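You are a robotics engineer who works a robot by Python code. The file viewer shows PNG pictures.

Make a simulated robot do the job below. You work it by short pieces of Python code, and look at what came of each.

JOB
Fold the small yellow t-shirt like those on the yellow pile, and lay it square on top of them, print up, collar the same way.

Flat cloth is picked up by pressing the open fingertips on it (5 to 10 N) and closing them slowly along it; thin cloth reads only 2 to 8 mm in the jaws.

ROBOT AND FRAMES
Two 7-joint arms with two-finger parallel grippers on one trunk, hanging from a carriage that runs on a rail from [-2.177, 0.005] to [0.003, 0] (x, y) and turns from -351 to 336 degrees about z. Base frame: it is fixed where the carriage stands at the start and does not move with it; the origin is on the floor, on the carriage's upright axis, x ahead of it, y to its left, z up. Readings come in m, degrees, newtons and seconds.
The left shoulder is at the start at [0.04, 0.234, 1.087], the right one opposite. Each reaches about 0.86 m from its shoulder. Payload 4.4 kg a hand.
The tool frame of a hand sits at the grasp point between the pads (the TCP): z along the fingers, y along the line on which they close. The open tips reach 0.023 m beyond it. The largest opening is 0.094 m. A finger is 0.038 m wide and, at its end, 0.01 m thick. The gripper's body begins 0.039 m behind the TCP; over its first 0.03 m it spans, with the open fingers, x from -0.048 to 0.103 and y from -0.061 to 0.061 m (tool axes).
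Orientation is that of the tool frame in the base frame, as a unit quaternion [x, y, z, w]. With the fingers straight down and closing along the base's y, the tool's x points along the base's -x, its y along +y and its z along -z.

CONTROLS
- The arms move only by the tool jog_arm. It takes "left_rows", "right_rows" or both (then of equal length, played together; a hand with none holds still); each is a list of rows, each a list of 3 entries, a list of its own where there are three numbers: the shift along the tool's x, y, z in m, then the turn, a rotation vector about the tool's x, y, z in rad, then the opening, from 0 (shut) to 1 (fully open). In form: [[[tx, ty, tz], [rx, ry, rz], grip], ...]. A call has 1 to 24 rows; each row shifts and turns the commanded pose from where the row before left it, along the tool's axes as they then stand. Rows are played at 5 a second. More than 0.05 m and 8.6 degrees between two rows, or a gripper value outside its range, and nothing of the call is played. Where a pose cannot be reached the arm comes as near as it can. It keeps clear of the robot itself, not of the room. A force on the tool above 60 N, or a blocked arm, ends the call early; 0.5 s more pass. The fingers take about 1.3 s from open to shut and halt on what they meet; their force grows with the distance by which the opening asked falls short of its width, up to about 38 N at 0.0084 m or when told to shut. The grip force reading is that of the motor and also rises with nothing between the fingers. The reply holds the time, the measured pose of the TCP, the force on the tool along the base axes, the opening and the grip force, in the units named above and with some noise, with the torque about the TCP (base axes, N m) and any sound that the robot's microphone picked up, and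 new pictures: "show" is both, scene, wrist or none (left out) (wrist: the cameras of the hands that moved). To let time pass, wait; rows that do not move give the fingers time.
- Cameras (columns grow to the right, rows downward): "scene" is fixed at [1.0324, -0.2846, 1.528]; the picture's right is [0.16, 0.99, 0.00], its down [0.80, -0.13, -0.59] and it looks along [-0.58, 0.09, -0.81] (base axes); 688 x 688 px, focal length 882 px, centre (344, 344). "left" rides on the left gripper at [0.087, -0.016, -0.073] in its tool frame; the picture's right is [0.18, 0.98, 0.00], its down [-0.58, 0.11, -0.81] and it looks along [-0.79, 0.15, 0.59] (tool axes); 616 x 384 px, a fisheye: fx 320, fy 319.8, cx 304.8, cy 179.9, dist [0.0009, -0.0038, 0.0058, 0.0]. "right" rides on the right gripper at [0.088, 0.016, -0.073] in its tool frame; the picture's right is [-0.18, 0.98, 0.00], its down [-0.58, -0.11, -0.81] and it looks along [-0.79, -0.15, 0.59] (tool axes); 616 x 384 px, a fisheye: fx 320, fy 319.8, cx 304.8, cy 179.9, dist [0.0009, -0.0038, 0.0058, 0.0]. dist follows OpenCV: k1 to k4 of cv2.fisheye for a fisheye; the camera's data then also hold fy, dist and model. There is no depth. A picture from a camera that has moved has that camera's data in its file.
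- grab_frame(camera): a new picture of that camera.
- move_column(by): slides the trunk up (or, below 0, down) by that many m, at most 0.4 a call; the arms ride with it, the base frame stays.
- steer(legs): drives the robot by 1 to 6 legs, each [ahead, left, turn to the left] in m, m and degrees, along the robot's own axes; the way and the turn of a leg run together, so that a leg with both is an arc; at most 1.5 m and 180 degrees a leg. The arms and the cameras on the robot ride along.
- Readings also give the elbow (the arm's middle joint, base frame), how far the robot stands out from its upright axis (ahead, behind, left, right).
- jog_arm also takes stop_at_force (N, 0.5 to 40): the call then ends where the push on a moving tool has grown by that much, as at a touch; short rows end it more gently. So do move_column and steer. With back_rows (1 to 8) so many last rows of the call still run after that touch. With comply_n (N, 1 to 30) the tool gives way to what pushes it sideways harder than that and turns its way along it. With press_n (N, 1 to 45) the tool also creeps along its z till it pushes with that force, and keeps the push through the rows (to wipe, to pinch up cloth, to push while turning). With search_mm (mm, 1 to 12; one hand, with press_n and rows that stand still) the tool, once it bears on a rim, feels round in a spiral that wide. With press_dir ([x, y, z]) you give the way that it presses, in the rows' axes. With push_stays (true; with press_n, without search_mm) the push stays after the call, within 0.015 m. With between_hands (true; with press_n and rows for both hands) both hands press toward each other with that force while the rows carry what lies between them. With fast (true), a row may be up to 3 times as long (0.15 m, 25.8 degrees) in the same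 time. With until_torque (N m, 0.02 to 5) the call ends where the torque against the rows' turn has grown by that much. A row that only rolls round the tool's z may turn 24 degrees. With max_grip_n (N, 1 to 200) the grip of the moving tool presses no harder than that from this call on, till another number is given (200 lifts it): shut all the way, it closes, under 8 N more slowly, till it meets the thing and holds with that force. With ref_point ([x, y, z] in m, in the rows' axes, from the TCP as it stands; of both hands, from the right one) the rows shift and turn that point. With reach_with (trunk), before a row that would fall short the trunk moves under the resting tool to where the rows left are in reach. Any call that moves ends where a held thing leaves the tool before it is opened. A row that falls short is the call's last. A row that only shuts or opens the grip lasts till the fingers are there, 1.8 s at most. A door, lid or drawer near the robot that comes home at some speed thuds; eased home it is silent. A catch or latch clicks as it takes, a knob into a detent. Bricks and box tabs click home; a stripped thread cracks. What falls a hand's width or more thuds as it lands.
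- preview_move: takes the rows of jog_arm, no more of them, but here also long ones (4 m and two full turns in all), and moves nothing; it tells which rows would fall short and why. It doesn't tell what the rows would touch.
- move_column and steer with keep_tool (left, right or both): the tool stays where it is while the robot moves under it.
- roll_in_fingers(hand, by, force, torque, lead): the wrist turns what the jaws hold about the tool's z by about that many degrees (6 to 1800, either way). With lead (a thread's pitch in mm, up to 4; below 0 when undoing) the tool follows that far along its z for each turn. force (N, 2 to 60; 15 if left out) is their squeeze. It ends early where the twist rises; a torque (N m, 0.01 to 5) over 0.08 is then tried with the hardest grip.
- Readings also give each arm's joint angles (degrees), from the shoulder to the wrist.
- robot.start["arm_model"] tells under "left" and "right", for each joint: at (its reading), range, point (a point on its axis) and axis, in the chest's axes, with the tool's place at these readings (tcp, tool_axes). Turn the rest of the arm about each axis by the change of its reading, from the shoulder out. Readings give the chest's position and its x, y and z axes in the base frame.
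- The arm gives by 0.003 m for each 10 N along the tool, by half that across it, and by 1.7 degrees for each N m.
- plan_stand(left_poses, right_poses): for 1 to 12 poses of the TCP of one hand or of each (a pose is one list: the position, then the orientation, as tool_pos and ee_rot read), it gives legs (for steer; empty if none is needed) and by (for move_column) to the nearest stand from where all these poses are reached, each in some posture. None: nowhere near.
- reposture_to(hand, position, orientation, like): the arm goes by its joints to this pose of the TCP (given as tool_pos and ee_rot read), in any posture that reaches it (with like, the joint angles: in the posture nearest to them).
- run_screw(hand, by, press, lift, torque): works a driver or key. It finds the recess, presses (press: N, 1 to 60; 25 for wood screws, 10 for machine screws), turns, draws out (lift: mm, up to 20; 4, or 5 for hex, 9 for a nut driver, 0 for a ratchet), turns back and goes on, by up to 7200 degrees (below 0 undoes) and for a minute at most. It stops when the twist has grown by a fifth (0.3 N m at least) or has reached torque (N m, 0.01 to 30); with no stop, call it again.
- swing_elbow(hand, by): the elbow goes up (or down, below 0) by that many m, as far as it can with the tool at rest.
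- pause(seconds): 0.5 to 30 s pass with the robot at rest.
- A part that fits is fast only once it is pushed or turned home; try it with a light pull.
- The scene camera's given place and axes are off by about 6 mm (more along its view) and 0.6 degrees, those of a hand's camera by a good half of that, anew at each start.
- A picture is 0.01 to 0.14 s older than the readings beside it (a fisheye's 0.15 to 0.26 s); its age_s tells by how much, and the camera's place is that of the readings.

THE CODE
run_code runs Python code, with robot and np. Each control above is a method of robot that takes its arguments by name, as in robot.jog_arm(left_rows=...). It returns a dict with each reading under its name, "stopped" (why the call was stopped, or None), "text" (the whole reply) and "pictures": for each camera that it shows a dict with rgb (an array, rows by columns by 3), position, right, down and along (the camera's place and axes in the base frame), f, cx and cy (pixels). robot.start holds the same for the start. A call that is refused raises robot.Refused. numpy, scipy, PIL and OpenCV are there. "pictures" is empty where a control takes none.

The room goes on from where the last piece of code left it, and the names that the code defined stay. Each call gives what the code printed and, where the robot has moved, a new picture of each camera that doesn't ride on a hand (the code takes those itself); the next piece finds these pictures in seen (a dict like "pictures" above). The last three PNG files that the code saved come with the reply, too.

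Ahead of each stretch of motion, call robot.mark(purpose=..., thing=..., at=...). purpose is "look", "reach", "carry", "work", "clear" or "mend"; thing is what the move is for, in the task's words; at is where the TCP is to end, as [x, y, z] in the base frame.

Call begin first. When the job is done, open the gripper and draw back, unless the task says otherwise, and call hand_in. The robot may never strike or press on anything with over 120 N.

Request:
begin()

```text
The code runs in /workdir/runs/start0.
t: 0.0
left_tool_pos: [0.5324, 0.0151, 1.076]
left_ee_rot: [0.0, 1.0, 0.0, 0.001]
left_wrist_force: [0.0, 0.0, 0.0]
left_wrist_torque: [0.0, 0.0, 0.0]
left_finger_gap: 0.0939
left_grip_force: 0.0
left_joint angles: [105.2, 15.9, -87.2, 84.9, 104.0, -98.1, 70.3]
left_elbow: [0.395, 0.307, 1.185]
right_tool_pos: [0.4135, -0.4155, 1.0461]
right_ee_rot: [0.0, 1.0, 0.0, 0.0]
right_wrist_force: [0.0, 0.0, 0.0]
right_wrist_torque: [0.0, 0.0, 0.0]
right_finger_gap: 0.0939
right_grip_force: 0.0
right_joint angles: [131.2, 75.2, -117.0, 114.7, 104.4, -97.8, 38.0]
right_elbow: [0.141, -0.589, 1.156]
trunk travel left (down, up): [-0.224, 0.546]
robot x, y, heading: [0.0018, 0.0002, 0.3]
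stands out: [0.58, 0.09, 0.37, 0.66]
chest position: [0.0, 0.0, 1.0865]
chest axes: [[1.0, 0.0, 0.0], [0.0, 1.0, 0.0], [0.0, 0.0, 1.0]]
at 0 s; pictures: scene
```

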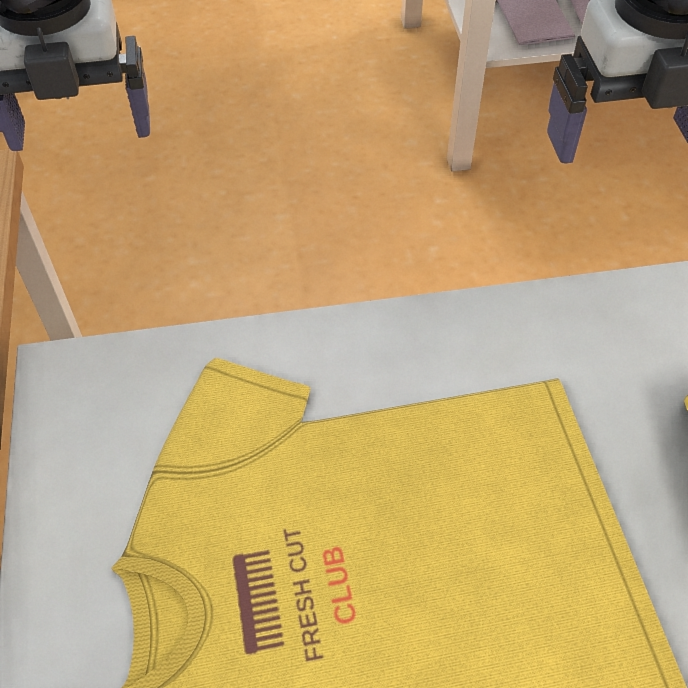

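```python
import numpy as np, cv2
from PIL import Image
print(robot.start.keys())
for k,v in robot.start.items():
    if k not in ('pictures',): print(k, v)
P={}
for c in ['scene','left','right']:
    r=robot.grab_frame(camera=c)
    p=r['pictures'][c]; P[c]=p
    print({k:v for k,v in p.items() if k!='rgb'})
    Image.fromarray(p['rgb']).save(f'{c}0.png')
```

```text
dict_keys(['stopped', 'text', 't', 'left_tool_pos', 'left_ee_rot', 'left_wrist_force', 'left_wrist_torque', 'left_finger_gap', 'left_grip_force', 'left_joint angles', 'left_elbow', 'right_tool_pos', 'right_ee_rot', 'right_wrist_force', 'right_wrist_torque', 'right_finger_gap', 'right_grip_force', 'right_joint angles', 'right_elbow', 'trunk travel left (down, up)', 'robot x, y, heading', 'stands out', 'chest position', 'chest axes', 'pictures', 'arm_model'])
stopped None
text t: 0.0
left_tool_pos: [0.5324, 0.0151, 1.076]
left_ee_rot: [0.0, 1.0, 0.0, 0.001]
left_wrist_force: [0.0, 0.0, 0.0]
left_wrist_torque: [0.0, 0.0, 0.0]
left_finger_gap: 0.0939
left_grip_force: 0.0
left_joint angles: [105.2, 15.9, -87.2, 84.9, 104.0, -98.1, 70.3]
left_elbow: [0.395, 0.307, 1.185]
right_tool_pos: [0.4135, -0.4155, 1.0461]
right_ee_rot: [0.0, 1.0, 0.0, 0.0]
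right_wrist_force: [0.0, 0.0, 0.0]
right_wrist_torque: [0.0, 0.0, 0.0]
right_finger_gap: 0.0939
right_grip_force: 0.0
right_joint angles: [131.2, 75.2, -117.0, 114.7, 104.4, -97.8, 38.0]
right_elbow: [0.141, -0.589, 1.156]
trunk travel left (down, up): [-0.224, 0.546]
robot x, y, heading: [0.0018, 0.0002, 0.3]
stands out: [0.58, 0.09, 0.37, 0.66]
chest position: [0.0, 0.0, 1.0865]
chest axes: [[1.0, 0.0, 0.0], [0.0, 1.0, 0.0], [0.0, 0.0, 1.0]]
t 0.0
left_tool_pos [0.5324, 0.0151, 1.076]
left_ee_rot [0.0, 1.0, 0.0, 0.001]
left_wrist_force [0.0, 0.0, 0.0]
left_wrist_torque [0.0, 0.0, 0.0]
left_finger_gap 0.0939
left_grip_force 0.0
left_joint angles [105.2, 15.9, -87.2, 84.9, 104.0, -98.1, 70.3]
left_elbow [0.395, 0.307, 1.185]
right_tool_pos [0.4135, -0.4155, 1.0461]
right_ee_rot [0.0, 1.0, 0.0, 0.0]
right_wrist_force [0.0, 0.0, 0.0]
right_wrist_torque [0.0, 0.0, 0.0]
right_finger_gap 0.0939
right_grip_force 0.0
right_joint angles [131.2, 75.2, -117.0, 114.7, 104.4, -97.8, 38.0]
right_elbow [0.141, -0.589, 1.156]
trunk travel left (down, up) [-0.224, 0.546]
robot x, y, heading [0.0018, 0.0002, 0.3]
stands out [0.58, 0.09, 0.37, 0.66]
chest position [0.0, 0.0, 1.0865]
chest axes [[1.0, 0.0, 0.0], [0.0, 1.0, 0.0], [0.0, 0.0, 1.0]]
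arm_model {'left': {'at': [105.2, 15.95, -87.21, 84.89, 104.0, -98.09, 70.32], 'range': [[-66.0, 170.0], [-23.0, 147.0], [-147.0, 147.0], [2.0, 144.0], [-164.0, 164.0], [-115.0, 115.0], [-172.0, 172.0]], 'point': [[0.04, 0.1614, 0.0], [0.04, 0.2344, 0.0], [0.1442, 0.2652, 0.0283], [0.3954, 0.3072, 0.0982], [0.4583, 0.2214, 0.1204], [0.5322, 0.0151, 0.1515], [0.5323, 0.0151, 0.0965]], 'axis': [[0.0, -1.0, 0.0], [-0.2623, 0.0, 0.965], [-0.9279, -0.2748, -0.2522], [0.2748, -0.0467, -0.9604], [-0.3338, 0.932, -0.1409], [-0.9414, -0.3373, -0.0011], [-0.0011, -0.0002, 1.0]], 'slides': [False, False, False, False, False, False, False], 'tcp': [0.5324, 0.0151, -0.0105], 'tool_axes': [[-1.0, -0.0006, -0.0011], [-0.0006, 1.0, 0.0002], [0.0011, 0.0002, -1.0]]}, 'right': {'at': [131.19, 75.25, -117.0, 114.65, 104.4, -97.77, 37.96], 'range': [[-66.0, 170.0], [-23.0, 147.0], [-147.0, 147.0], [2.0, 144.0], [-164.0, 164.0], [-115.0, 115.0], [-172.0, 172.0]], 'point': [[0.04, -0.1614, 0.0], [0.04, -0.2343, 0.0], [0.0615, -0.343, 0.0189], [0.1414, -0.5894, 0.0699], [0.2405, -0.5504, 0.0917], [0.4134, -0.4155, 0.1216], [0.4134, -0.4155, 0.0666]], 'axis': [[0.0, -1.0, 0.0], [0.6586, 0.0, -0.7525], [0.1916, -0.967, 0.1677], [-0.2565, 0.1156, 0.9596], [0.7811, 0.6095, 0.1353], [0.6152, -0.7884, 0.0002], [0.0002, -0.0001, -1.0]], 'slides': [False, False, False, False, False, False, False], 'tcp': [0.4135, -0.4155, -0.0404], 'tool_axes': [[-1.0, -0.0001, -0.0002], [-0.0001, 1.0, -0.0001], [0.0002, -0.0001, -1.0]]}}
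{'position': array([ 1.0324, -0.2846,  1.528 ]), 'right': array([0.1614, 0.9869, 0.    ]), 'down': array([ 0.7989, -0.1306, -0.5871]), 'along': array([-0.5794,  0.0947, -0.8095]), 'f': 882.0, 'cx': 344.0, 'cy': 344.0, 'age_s': 0.14}
{'position': array([ 4.440e-01, -1.000e-03,  1.148e+00]), 'right': array([-0.1847,  0.9828, -0.0011]), 'down': array([0.5805, 0.11  , 0.8068]), 'along': array([ 0.7931,  0.1484, -0.5908]), 'f': 320.0, 'cx': 304.8, 'cy': 179.9, 'fy': 319.8, 'dist': array([ 0.0009, -0.0038,  0.0058,  0.    ]), 'model': 'fisheye', 'age_s': 0.231}
{'position': array([ 0.3262, -0.3984,  1.1176]), 'right': array([ 0.1841,  0.9829, -0.001 ]), 'down': array([ 0.5811, -0.108 ,  0.8066]), 'along': array([ 0.7927, -0.1491, -0.5911]), 'f': 320.0, 'cx': 304.8, 'cy': 179.9, 'fy': 319.8, 'dist': array([ 0.0009, -0.0038,  0.0058,  0.    ]), 'model': 'fisheye', 'age_s': 0.205}
at 0 s; pictures: scene0.png, left0.png, right0.png
```

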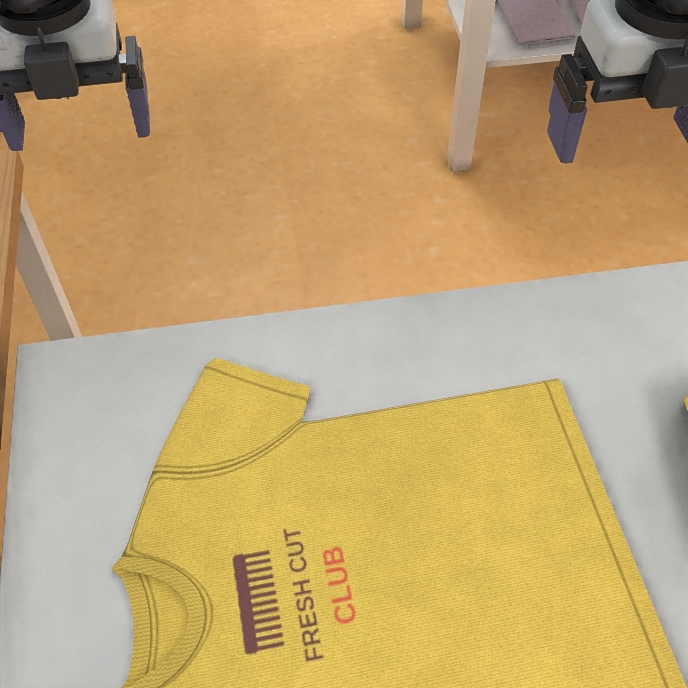

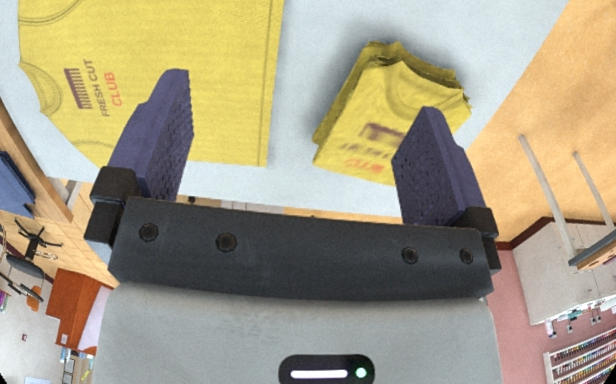

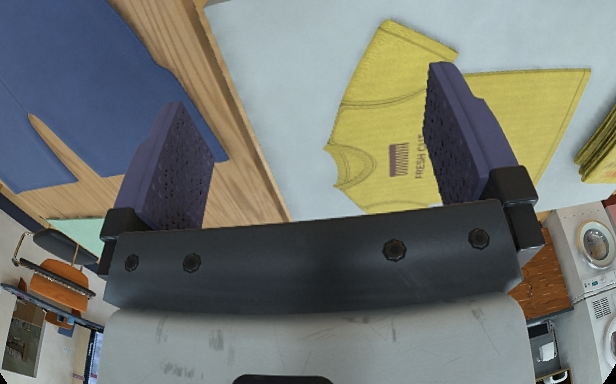

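```python
def ray(p,u,v):
    if p.get('model')=='fisheye':
        K=np.array([[p['f'],0,p['cx']],[0,p['fy'],p['cy']],[0,0,1.]])
        a=np.array([(u-p['cx'])/p['f'],(v-p['cy'])/p['fy']]); td=np.linalg.norm(a); th=td; k=p['dist']
        for i in range(20): th=td/(1+k[0]*th**2+k[1]*th**4+k[2]*th**6+k[3]*th**8)
        d=np.r_[a/max(td,1e-9)*np.sin(th),np.cos(th)]
    else:
        d=np.array([(u-p['cx'])/p['f'],(v-p['cy'])/p['f'],1.])
    w=d[0]*np.array(p['right'])+d[1]*np.array(p['down'])+d[2]*np.array(p['along'])
    return w/np.linalg.norm(w)
def hit(p,u,v,z):
    d=ray(p,u,v); o=np.array(p['position']); return o+d*(z-o[2])/d[2]
def proj(p,X):
    X=np.asarray(X,float)-np.array(p['position'])
    x=X@np.array(p['right']);y=X@np.array(p['down']);z=X@np.array(p['along'])
    if p.get('model')=='fisheye':
        r=np.hypot(x,y); th=np.arctan2(r,z);k=p['dist']
        td=th*(1+k[0]*th**2+k[1]*th**4+k[2]*th**6+k[3]*th**8)
        return np.stack([p['cx']+p['f']*td*x/np.maximum(r,1e-9),p['cy']+p['fy']*td*y/np.maximum(r,1e-9)],-1)
    return np.stack([p['cx']+p['f']*x/z,p['cy']+p['f']*y/z],-1)
def tri(obs):
    A=np.zeros((3,3));b=np.zeros(3)
    for p,u,v in obs:
        d=ray(p,u,v);M=np.eye(3)-np.outer(d,d);A+=M;b+=M@np.array(p['position'])
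    X=np.linalg.solve(A,b)
    return X,[np.round(proj(p,X)-[u,v],1) for p,u,v in obs]
def top(p,z,xr=(0.25,1.05),yr=(-0.7,0.5),s=1000,grid=True):
    # picture: up = +x, left = +y
    xs=np.arange(xr[1],xr[0],-1/s); ys=np.arange(yr[1],yr[0],-1/s)
    Y,X=np.meshgrid(ys,xs)
    uv=proj(p,np.stack([X,Y,np.full_like(X,z)],-1)).astype(np.float32)
    im=cv2.remap(np.ascontiguousarray(p['rgb']),uv[...,0],uv[...,1],cv2.INTER_CUBIC)
    if grid:
        ov=im.copy()
        for x in np.arange(np.ceil(xr[0]*20)/20,xr[1],0.05):
            r=int(round((xr[1]-x)*s)); cv2.line(ov,(0,r),(im.shape[1],r),(0,0,255),1); cv2.putText(im,f'{x:.2f}',(2,r-2),0,0.4,(255,0,0),1);cv2.putText(ov,f'{x:.2f}',(2,r-2),0,0.4,(255,0,0),1)
        for y in np.arange(np.ceil(yr[0]*20)/20,yr[1],0.05):
            c=int(round((yr[1]-y)*s)); cv2.line(ov,(c,0),(c,im.shape[0]),(0,0,255),1); cv2.putText(im,f'{y:.2f}',(c+1,12),0,0.4,(255,0,0),1);cv2.putText(ov,f'{y:.2f}',(c+1,12),0,0.4,(255,0,0),1)
        im=cv2.addWeighted(im,0.72,ov,0.28,0)
    return im
def save(im,n): Image.fromarray(im).save(n)
def zoom(p,box,k,n):
    im=p['rgb'][box[1]:box[3],box[0]:box[2]]
    save(cv2.resize(im,None,fx=k,fy=k,interpolation=cv2.INTER_CUBIC),n)
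print(tri([(P['scene'],559,379),(P['right'],590,69)]))
print(tri([(P['scene'],216,358),(P['right'],385,19)]))
print(tri([(P['scene'],112,567),(P['right'],324,148)]))
print(tri([(P['scene'],18,345),(P['right'],205,6)]))
zoom(P['left'],(290,20,500,210),5,'a.png')
zoom(P['left'],(0,0,308,210),4,'b.png')
zoom(P['right'],(300,0,616,230),4,'c.png')
```

```text
(array([0.57586289, 0.01081332, 0.77719909]), [array([-1.6,  1.7]), array([1.3, 0. ])])
(array([ 0.49315043, -0.33419302,  0.77861479]), [array([-3.2,  1.1]), array([ 2.8, -0.6])])
(array([ 0.703534  , -0.43899966,  0.77764849]), [array([ 0.7, -0.1]), array([-0.4,  0.1])])
(array([ 0.43917021, -0.53519586,  0.77458472]), [array([0.6, 0.1]), array([-0.6,  0.2])])
at 0 s; pictures: a.png, b.png, c.png
```

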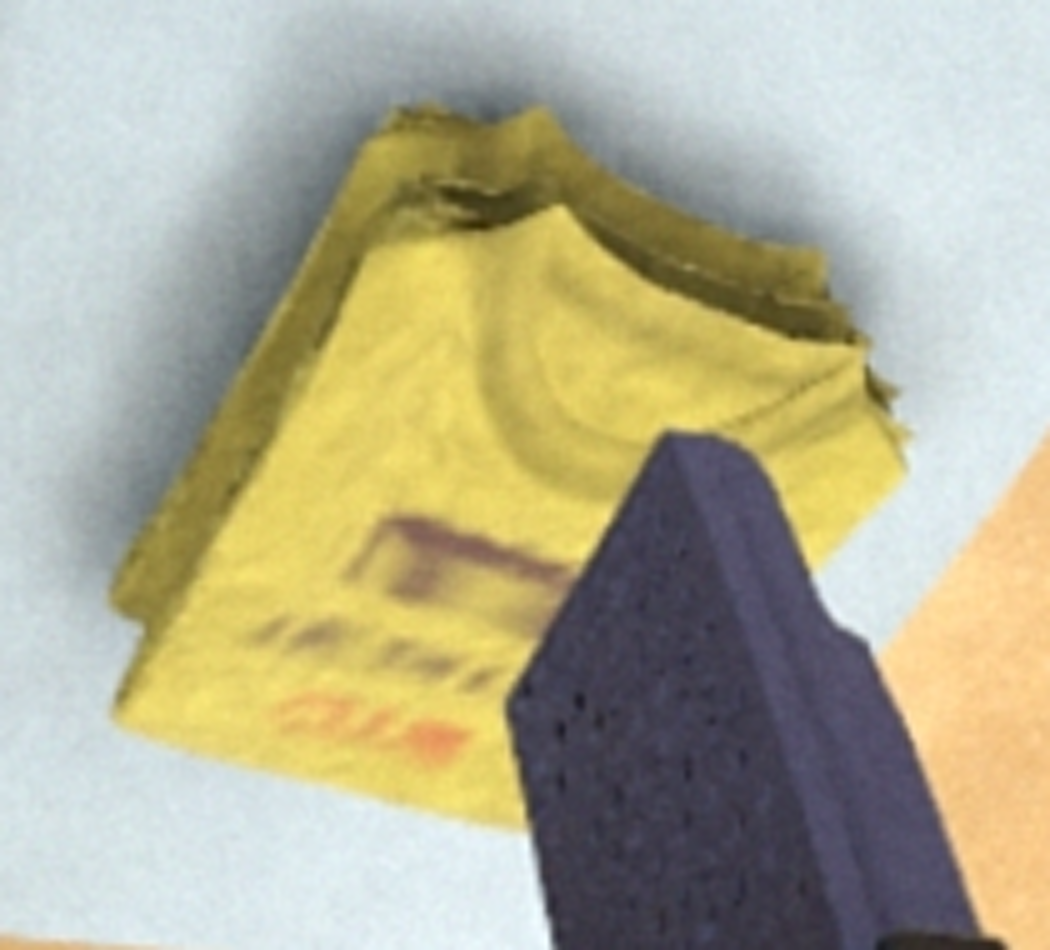

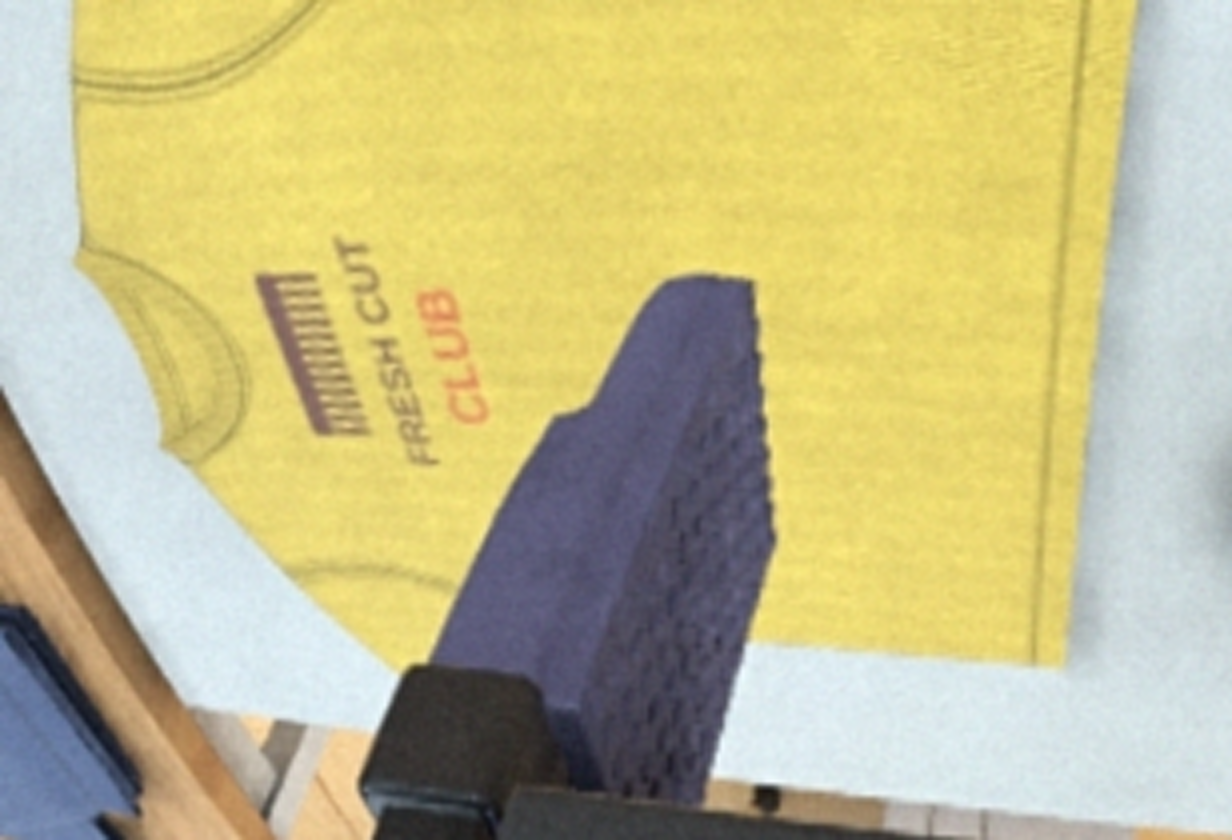

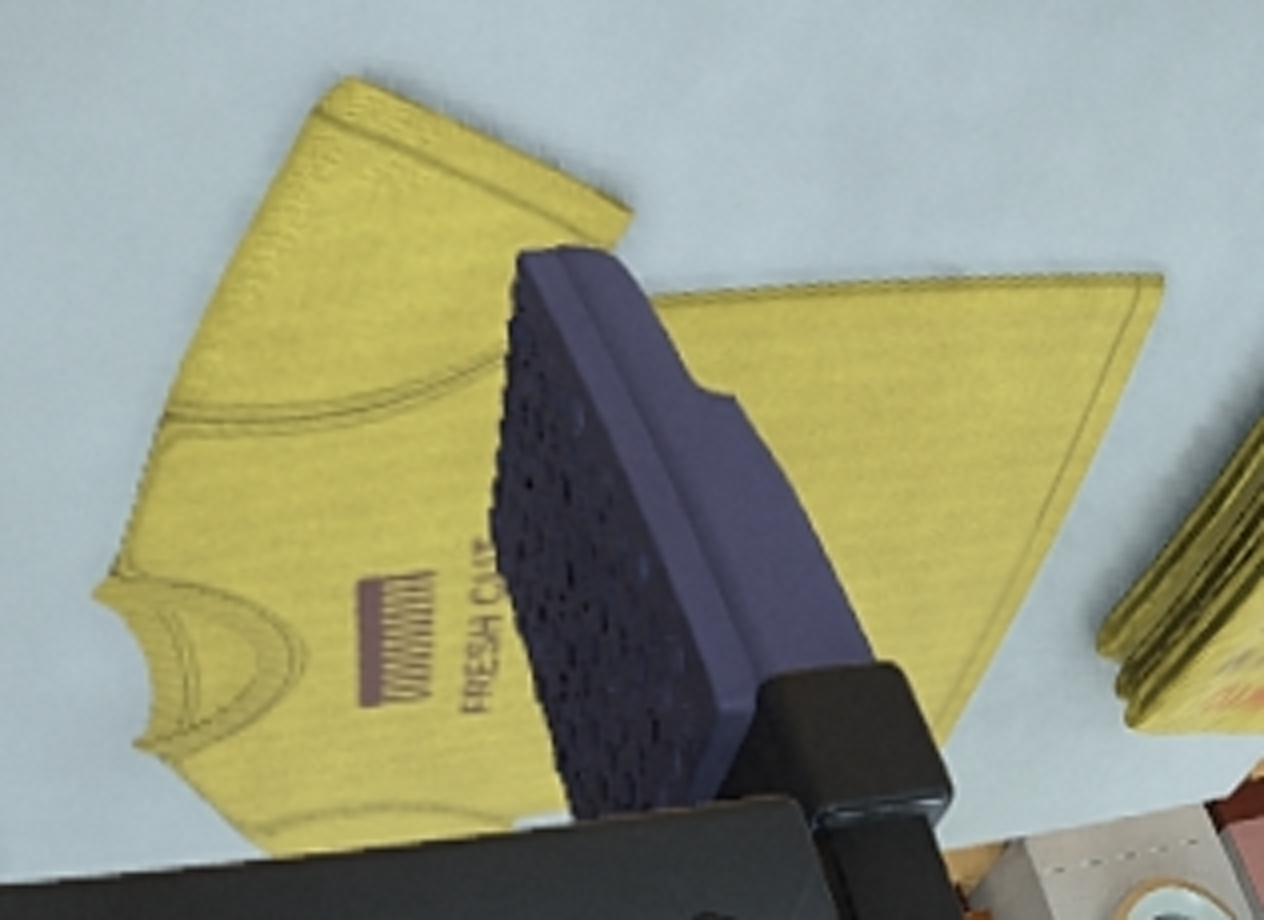

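```python
for c in P: save(top(P[c],0.776,xr=(0.35,1.2),yr=(-0.65,0.5)),f't_{c}.png')
```

```text
at 0 s; pictures: t_scene.png, t_left.png, t_right.png
```

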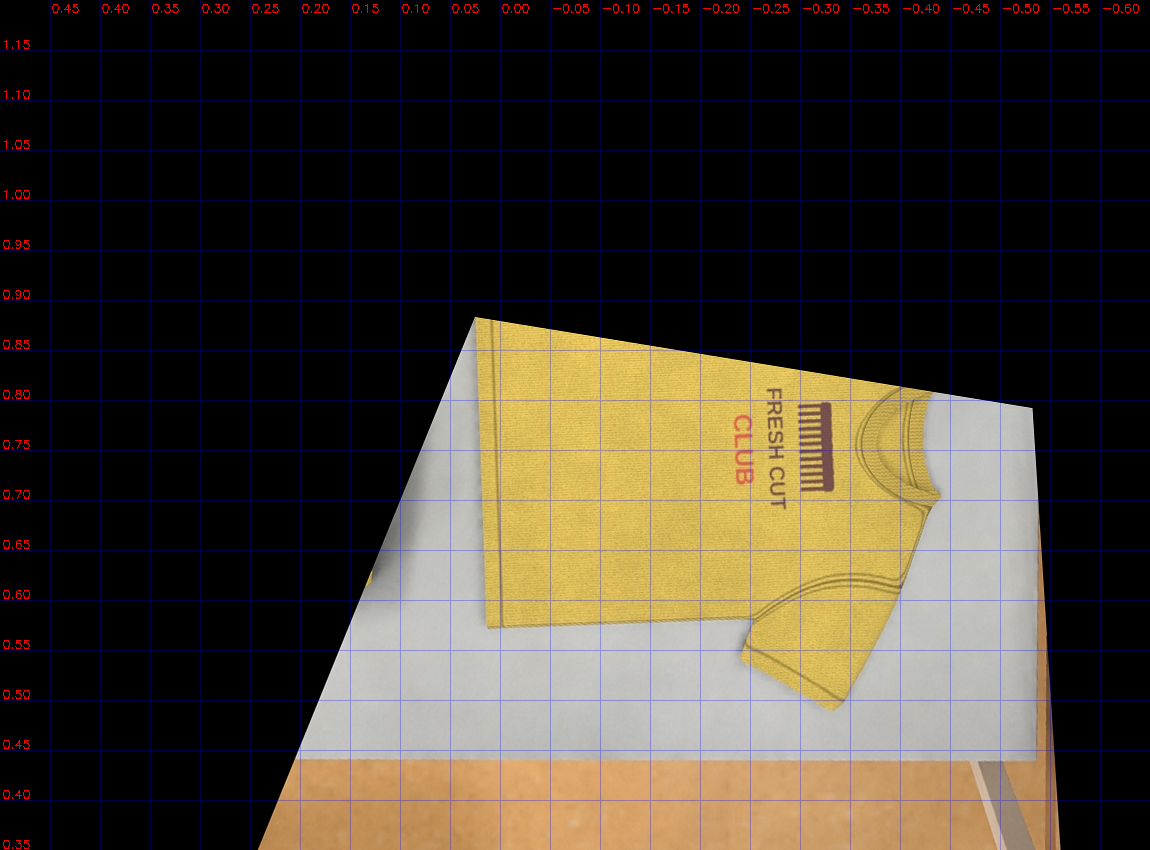

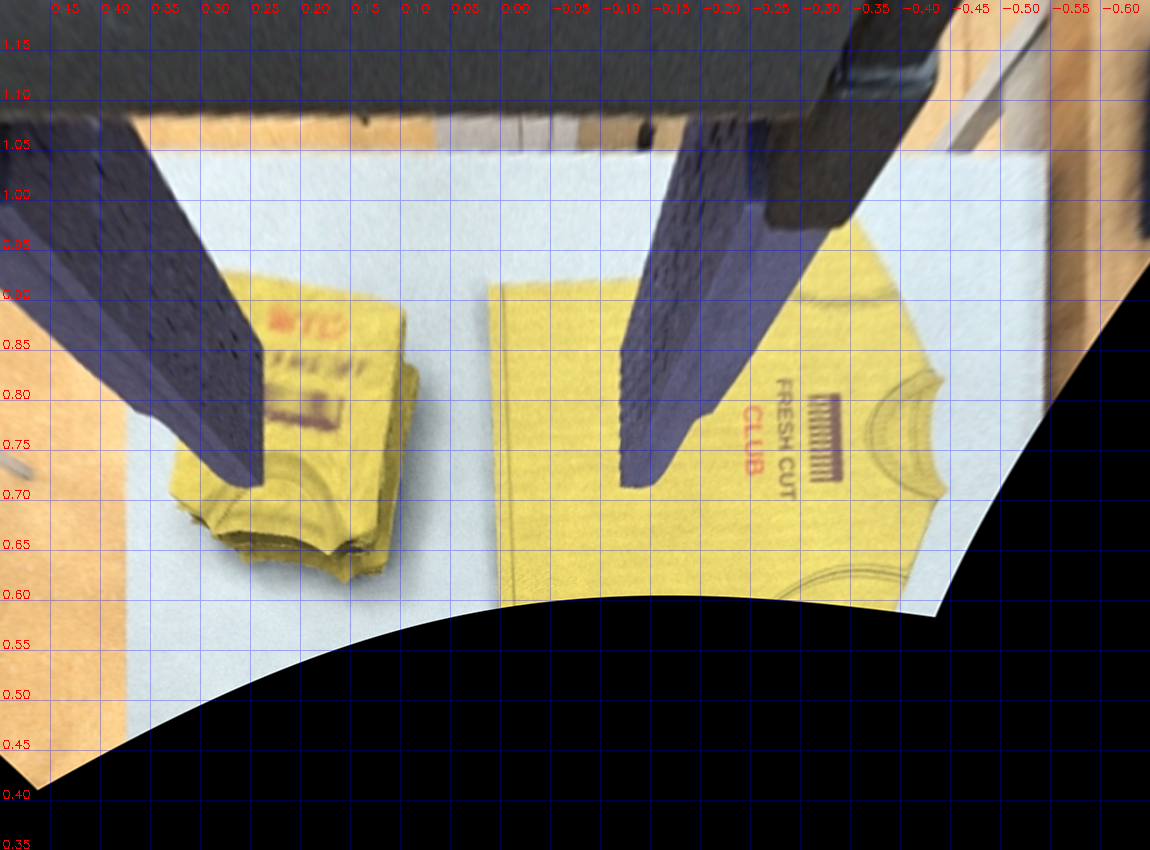

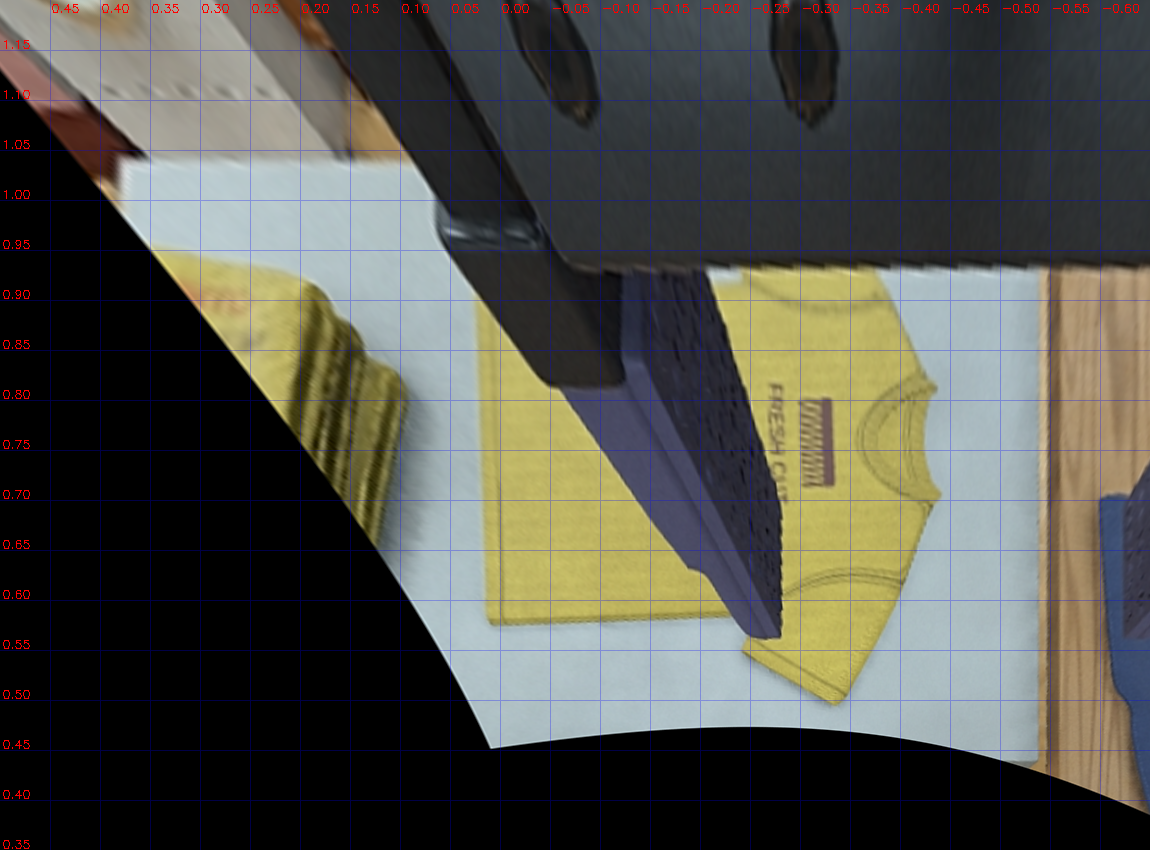

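```python
# average several still frames to lower the grain
for c in ['left','right','scene']:
    ims=[robot.grab_frame(camera=c)['pictures'][c]['rgb'].astype(float) for i in range(5)]
    P[c]=dict(P[c]); P[c]['rgb']=np.mean(ims,0).astype(np.uint8)
print(tri([(P['left'],312.4,162.4),(P['right'],583.7,182.0)]))
print(tri([(P['left'],311.5,139.5),(P['right'],575,161.0)]))
zoom(P['right'],(556,90,616,200),10,'a.png')
zoom(P['left'],(300,30,480,195),6,'b.png')
save(top(P['left'],0.828,xr=(0.55,0.95),yr=(0.0,0.4),s=2500),'c.png')
```

```text
(array([0.80420655, 0.07842187, 0.84399876]), [array([ 0.3, -0.9]), array([-0.1,  0.7])])
(array([0.80086142, 0.07805312, 0.79635894]), [array([ 1. , -2.5]), array([-0.4,  2. ])])
at 0 s; pictures: a.png, b.png, c.png
```

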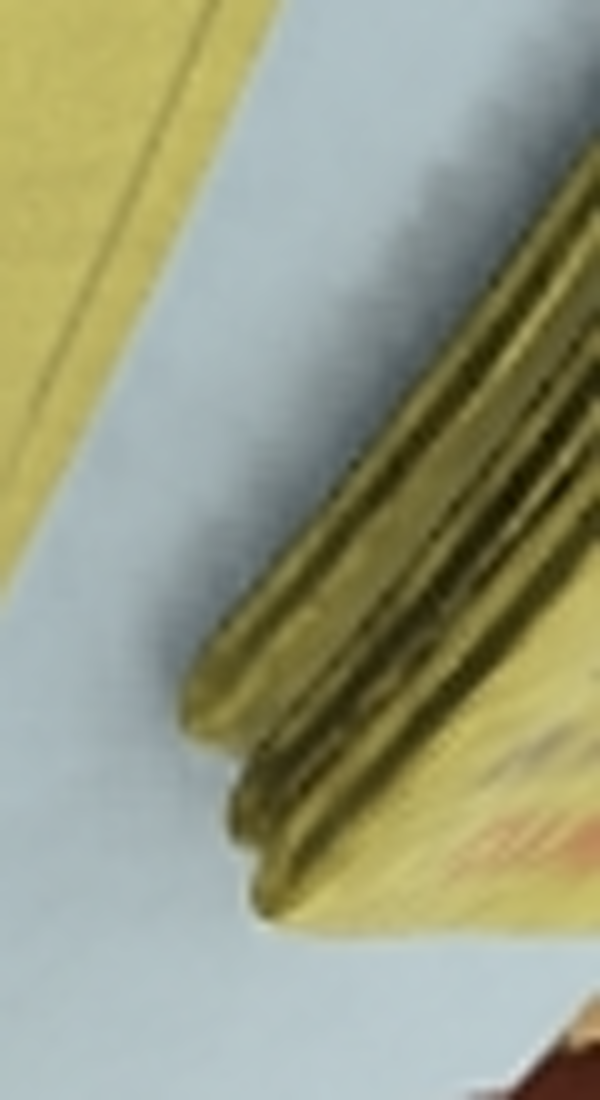

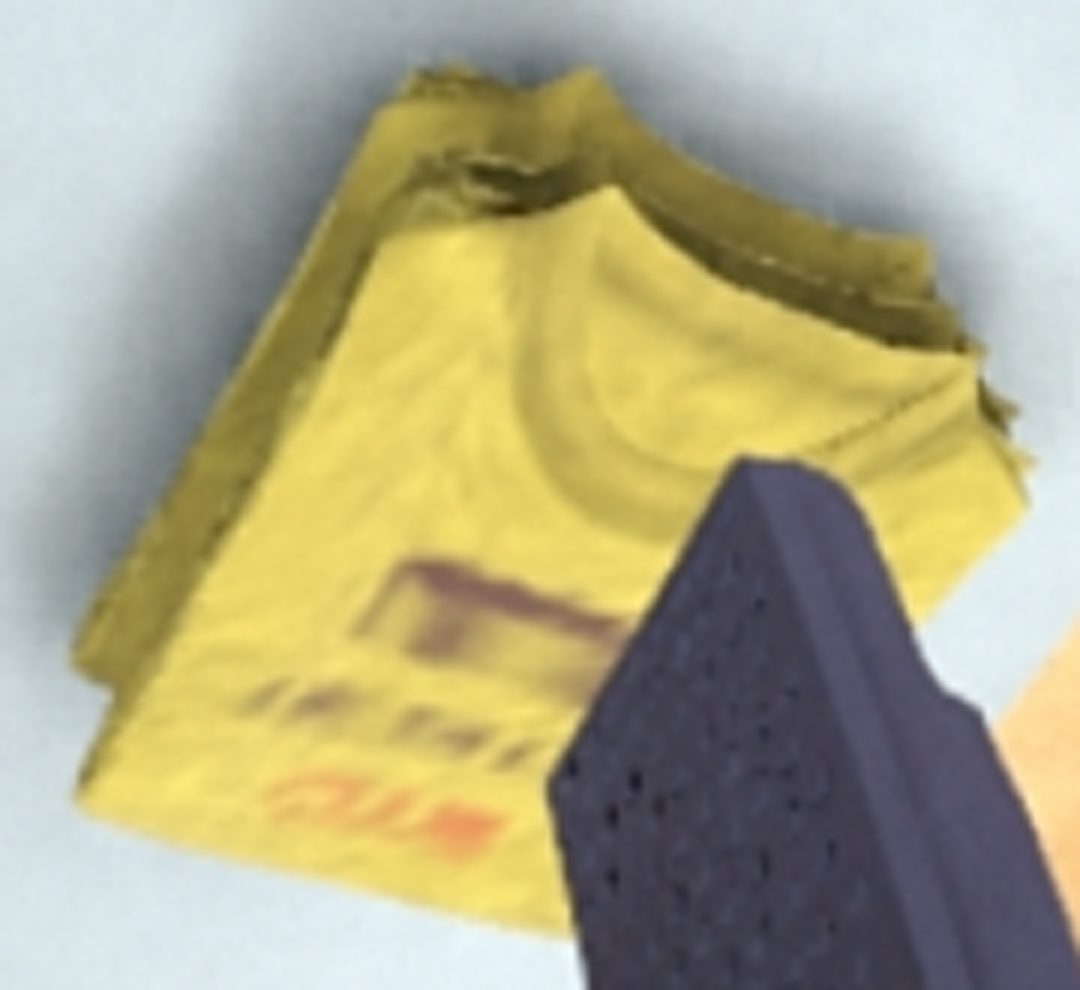

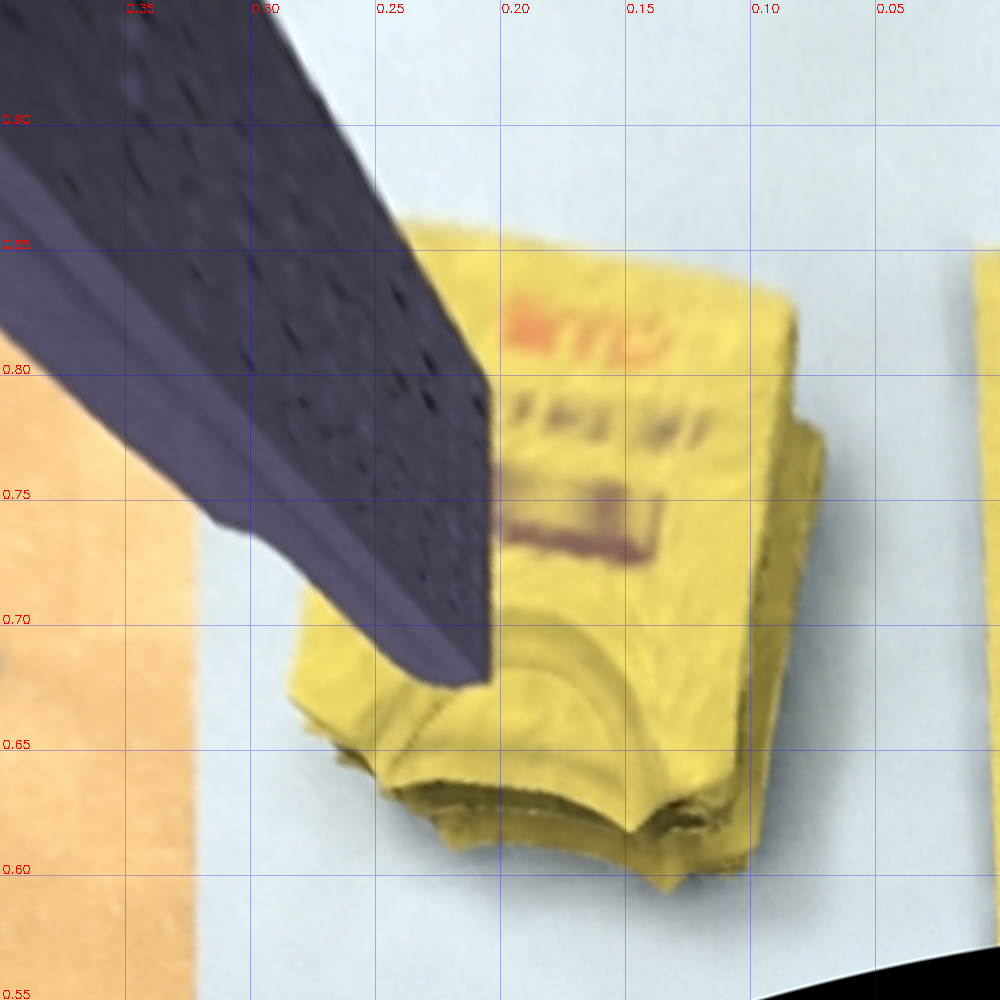

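```python
import os, sys
print(os.cpu_count())
import subprocess
print(subprocess.run('which gcc g++ cc clang; python -V',shell=True,capture_output=True,text=True).stdout)
xr=(0.42,1.06); yr=(-0.56,0.08)
save(top(P['scene'],0.776,xr,yr,s=1600,grid=False),'a.png')
save(top(P['left'],0.776,xr,yr,s=1600,grid=False),'b.png')
save(top(P['right'],0.776,xr,yr,s=1600,grid=False),'c.png')
```

```text
2
Python 3.13.15
at 0 s; pictures: a.png, b.png, c.png
```

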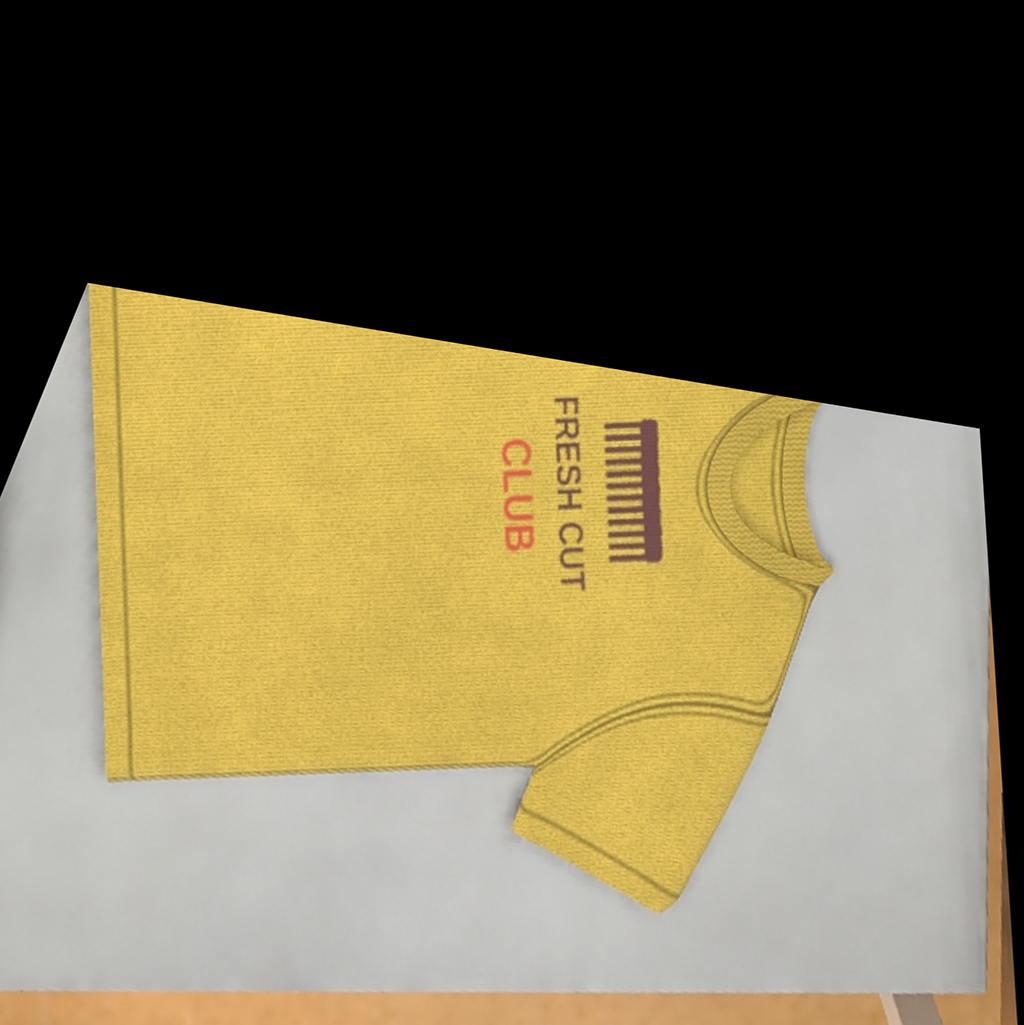

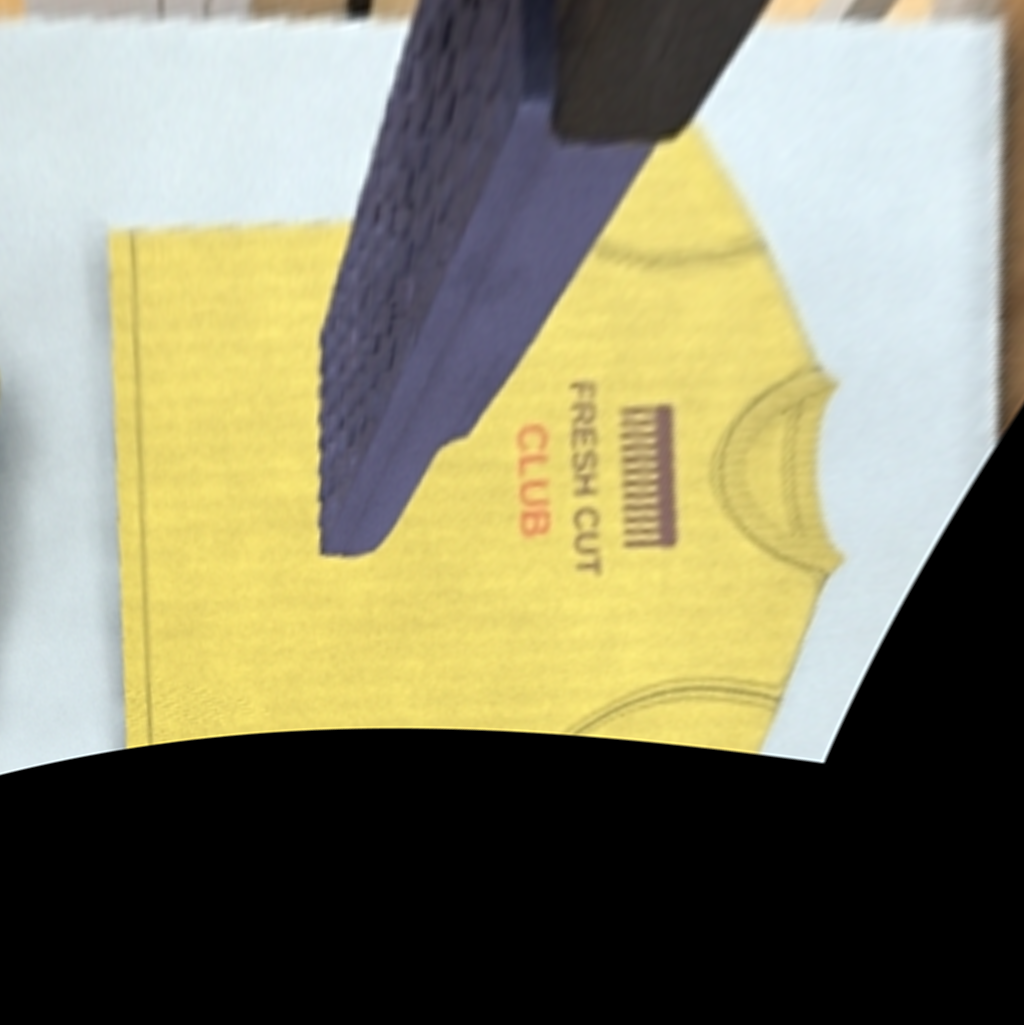

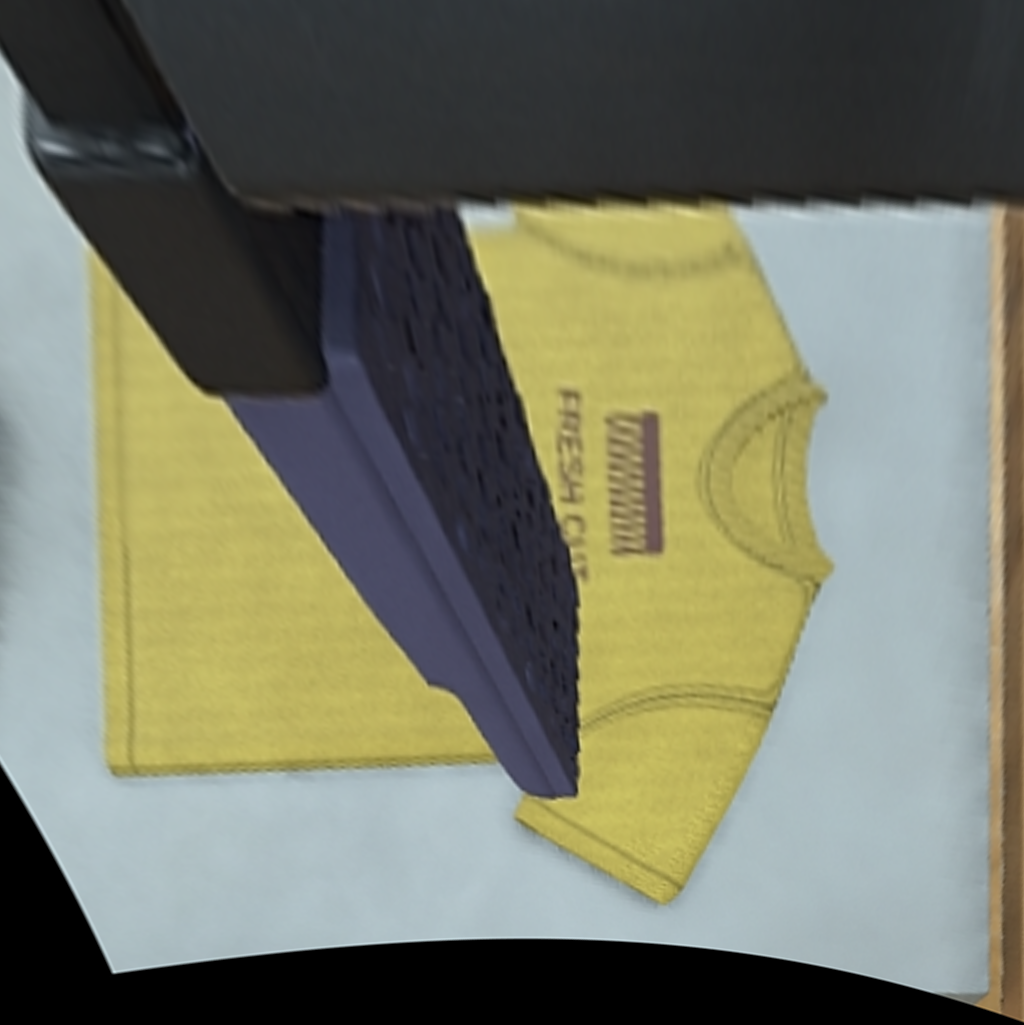

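```python
from scipy.spatial.transform import Rotation as Rot, Slerp
from scipy.optimize import least_squares
F={'scene':dict(hn=(108,781),si=(512,828),st=(664,914),cn=(833,572),k1=(657,420),k2=(662,561),cb=(698,488),C=(516,438),B=(520,551),ah=(772,715),tc=(986,992),ap=(533,767)),
'left':dict(hf=(108,231),cf=(839,383),cn=(845,561),k1=(671,405),k2=(678,545),cb=(712,475),C=(532,424),B=(536,538),ah=(781,698)),
'right':dict(hn=(108,775),si=(515,819),st=(667,906),cn=(833,572),cf=(828,398),k1=(657,412),k2=(663,552),cb=(699,480),tc=(988,996),ah=(775,707))}
OB=[]
for c in F:
    for k,(cc,rr) in F[c].items():
        X=np.array([1.06-rr/1600,0.08-cc/1600,0.776]); OB.append((c,k,proj(P[c],X),X))
names=sorted({o[1] for o in OB})
def corr(p,d):
    # d: shift and turn in the camera's own axes
    A=np.stack([p['right'],p['down'],p['along']],1); q=dict(p)
    q['position']=np.array(p['position'])+A@d[:3]; B=A@Rot.from_rotvec(d[3:]).as_matrix()
    q['right'],q['down'],q['along']=B[:,0],B[:,1],B[:,2]; return q
cams=['scene','left','right']
def res(v):
    D={c:v[6*i:6*i+6] for i,c in enumerate(cams)}; z=v[18]; X=v[19:].reshape(-1,3); r=[]
    for c,k,uv,_ in OB:
        x=X[names.index(k)]; r+=list((proj(corr(P[c],D[c]),x)-uv)/0.7)
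    for c in cams:
        s=1 if c=='scene' else 0.6
        r+=list(D[c][:3]/(0.004*s))+list(D[c][3:]/(np.radians(0.4)*s))
    for i,k in enumerate(names): r.append((X[i,2]-z+(0.004 if k=='tc' else 0))/0.002)
    return np.array(r)
X0=np.array([[o[3] for o in OB if o[1]==k][0] for k in names])
sol=least_squares(res,np.r_[np.zeros(18),0.776,X0.ravel()])
D={c:sol.x[6*i:6*i+6] for i,c in enumerate(cams)}
for c in cams: print(c,np.round(D[c][:3]*1000,1),np.round(np.degrees(D[c][3:]),2))
print(sol.x[18],sol.cost)
LM={k:x for k,x in zip(names,sol.x[19:].reshape(-1,3))}
for k in LM: print(k,np.round(LM[k],4))
PC={c:corr(P[c],D[c]) for c in cams}
print(tri([(PC['left'],312.6,162.6),(PC['right'],583.2,182.2)]))
print(tri([(PC['left'],312,140),(PC['right'],575,162.5)]))
```

```text
scene [-2.3  1.9  2.3] [-0.12 -0.18 -0.04]
left [ 2.1  0.  -1.7] [0.15 0.01 0.04]
right [-0.6  1.2  1.6] [-0.17 -0.2  -0.11]
0.7786495458840719 9.241083446465055
B [ 0.7192 -0.2505  0.7789]
C [ 0.7894 -0.2478  0.7792]
ah [ 0.6187 -0.4065  0.7788]
ap [ 0.5856 -0.2586  0.7786]
cb [ 0.7586 -0.3604  0.7791]
cf [ 0.8151 -0.4406  0.7776]
cn [ 0.7058 -0.4445  0.7773]
hf [0.9093 0.0141 0.7786]
hn [0.5764 0.0047 0.7785]
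k1 [ 0.8009 -0.3348  0.7794]
k2 [ 0.7138 -0.3382  0.7799]
si [ 0.5485 -0.2459  0.7794]
st [ 0.495 -0.34   0.779]
tc [ 0.4415 -0.5418  0.7728]
(array([0.81376131, 0.08222257, 0.83720751]), [array([-0.2,  0.6]), array([ 0.1, -0.4])])
(array([0.80970298, 0.08169024, 0.79121772]), [array([ 0.2, -0.3]), array([-0.1,  0.3])])
at 0 s; pictures: none, as the robot has not moved
```

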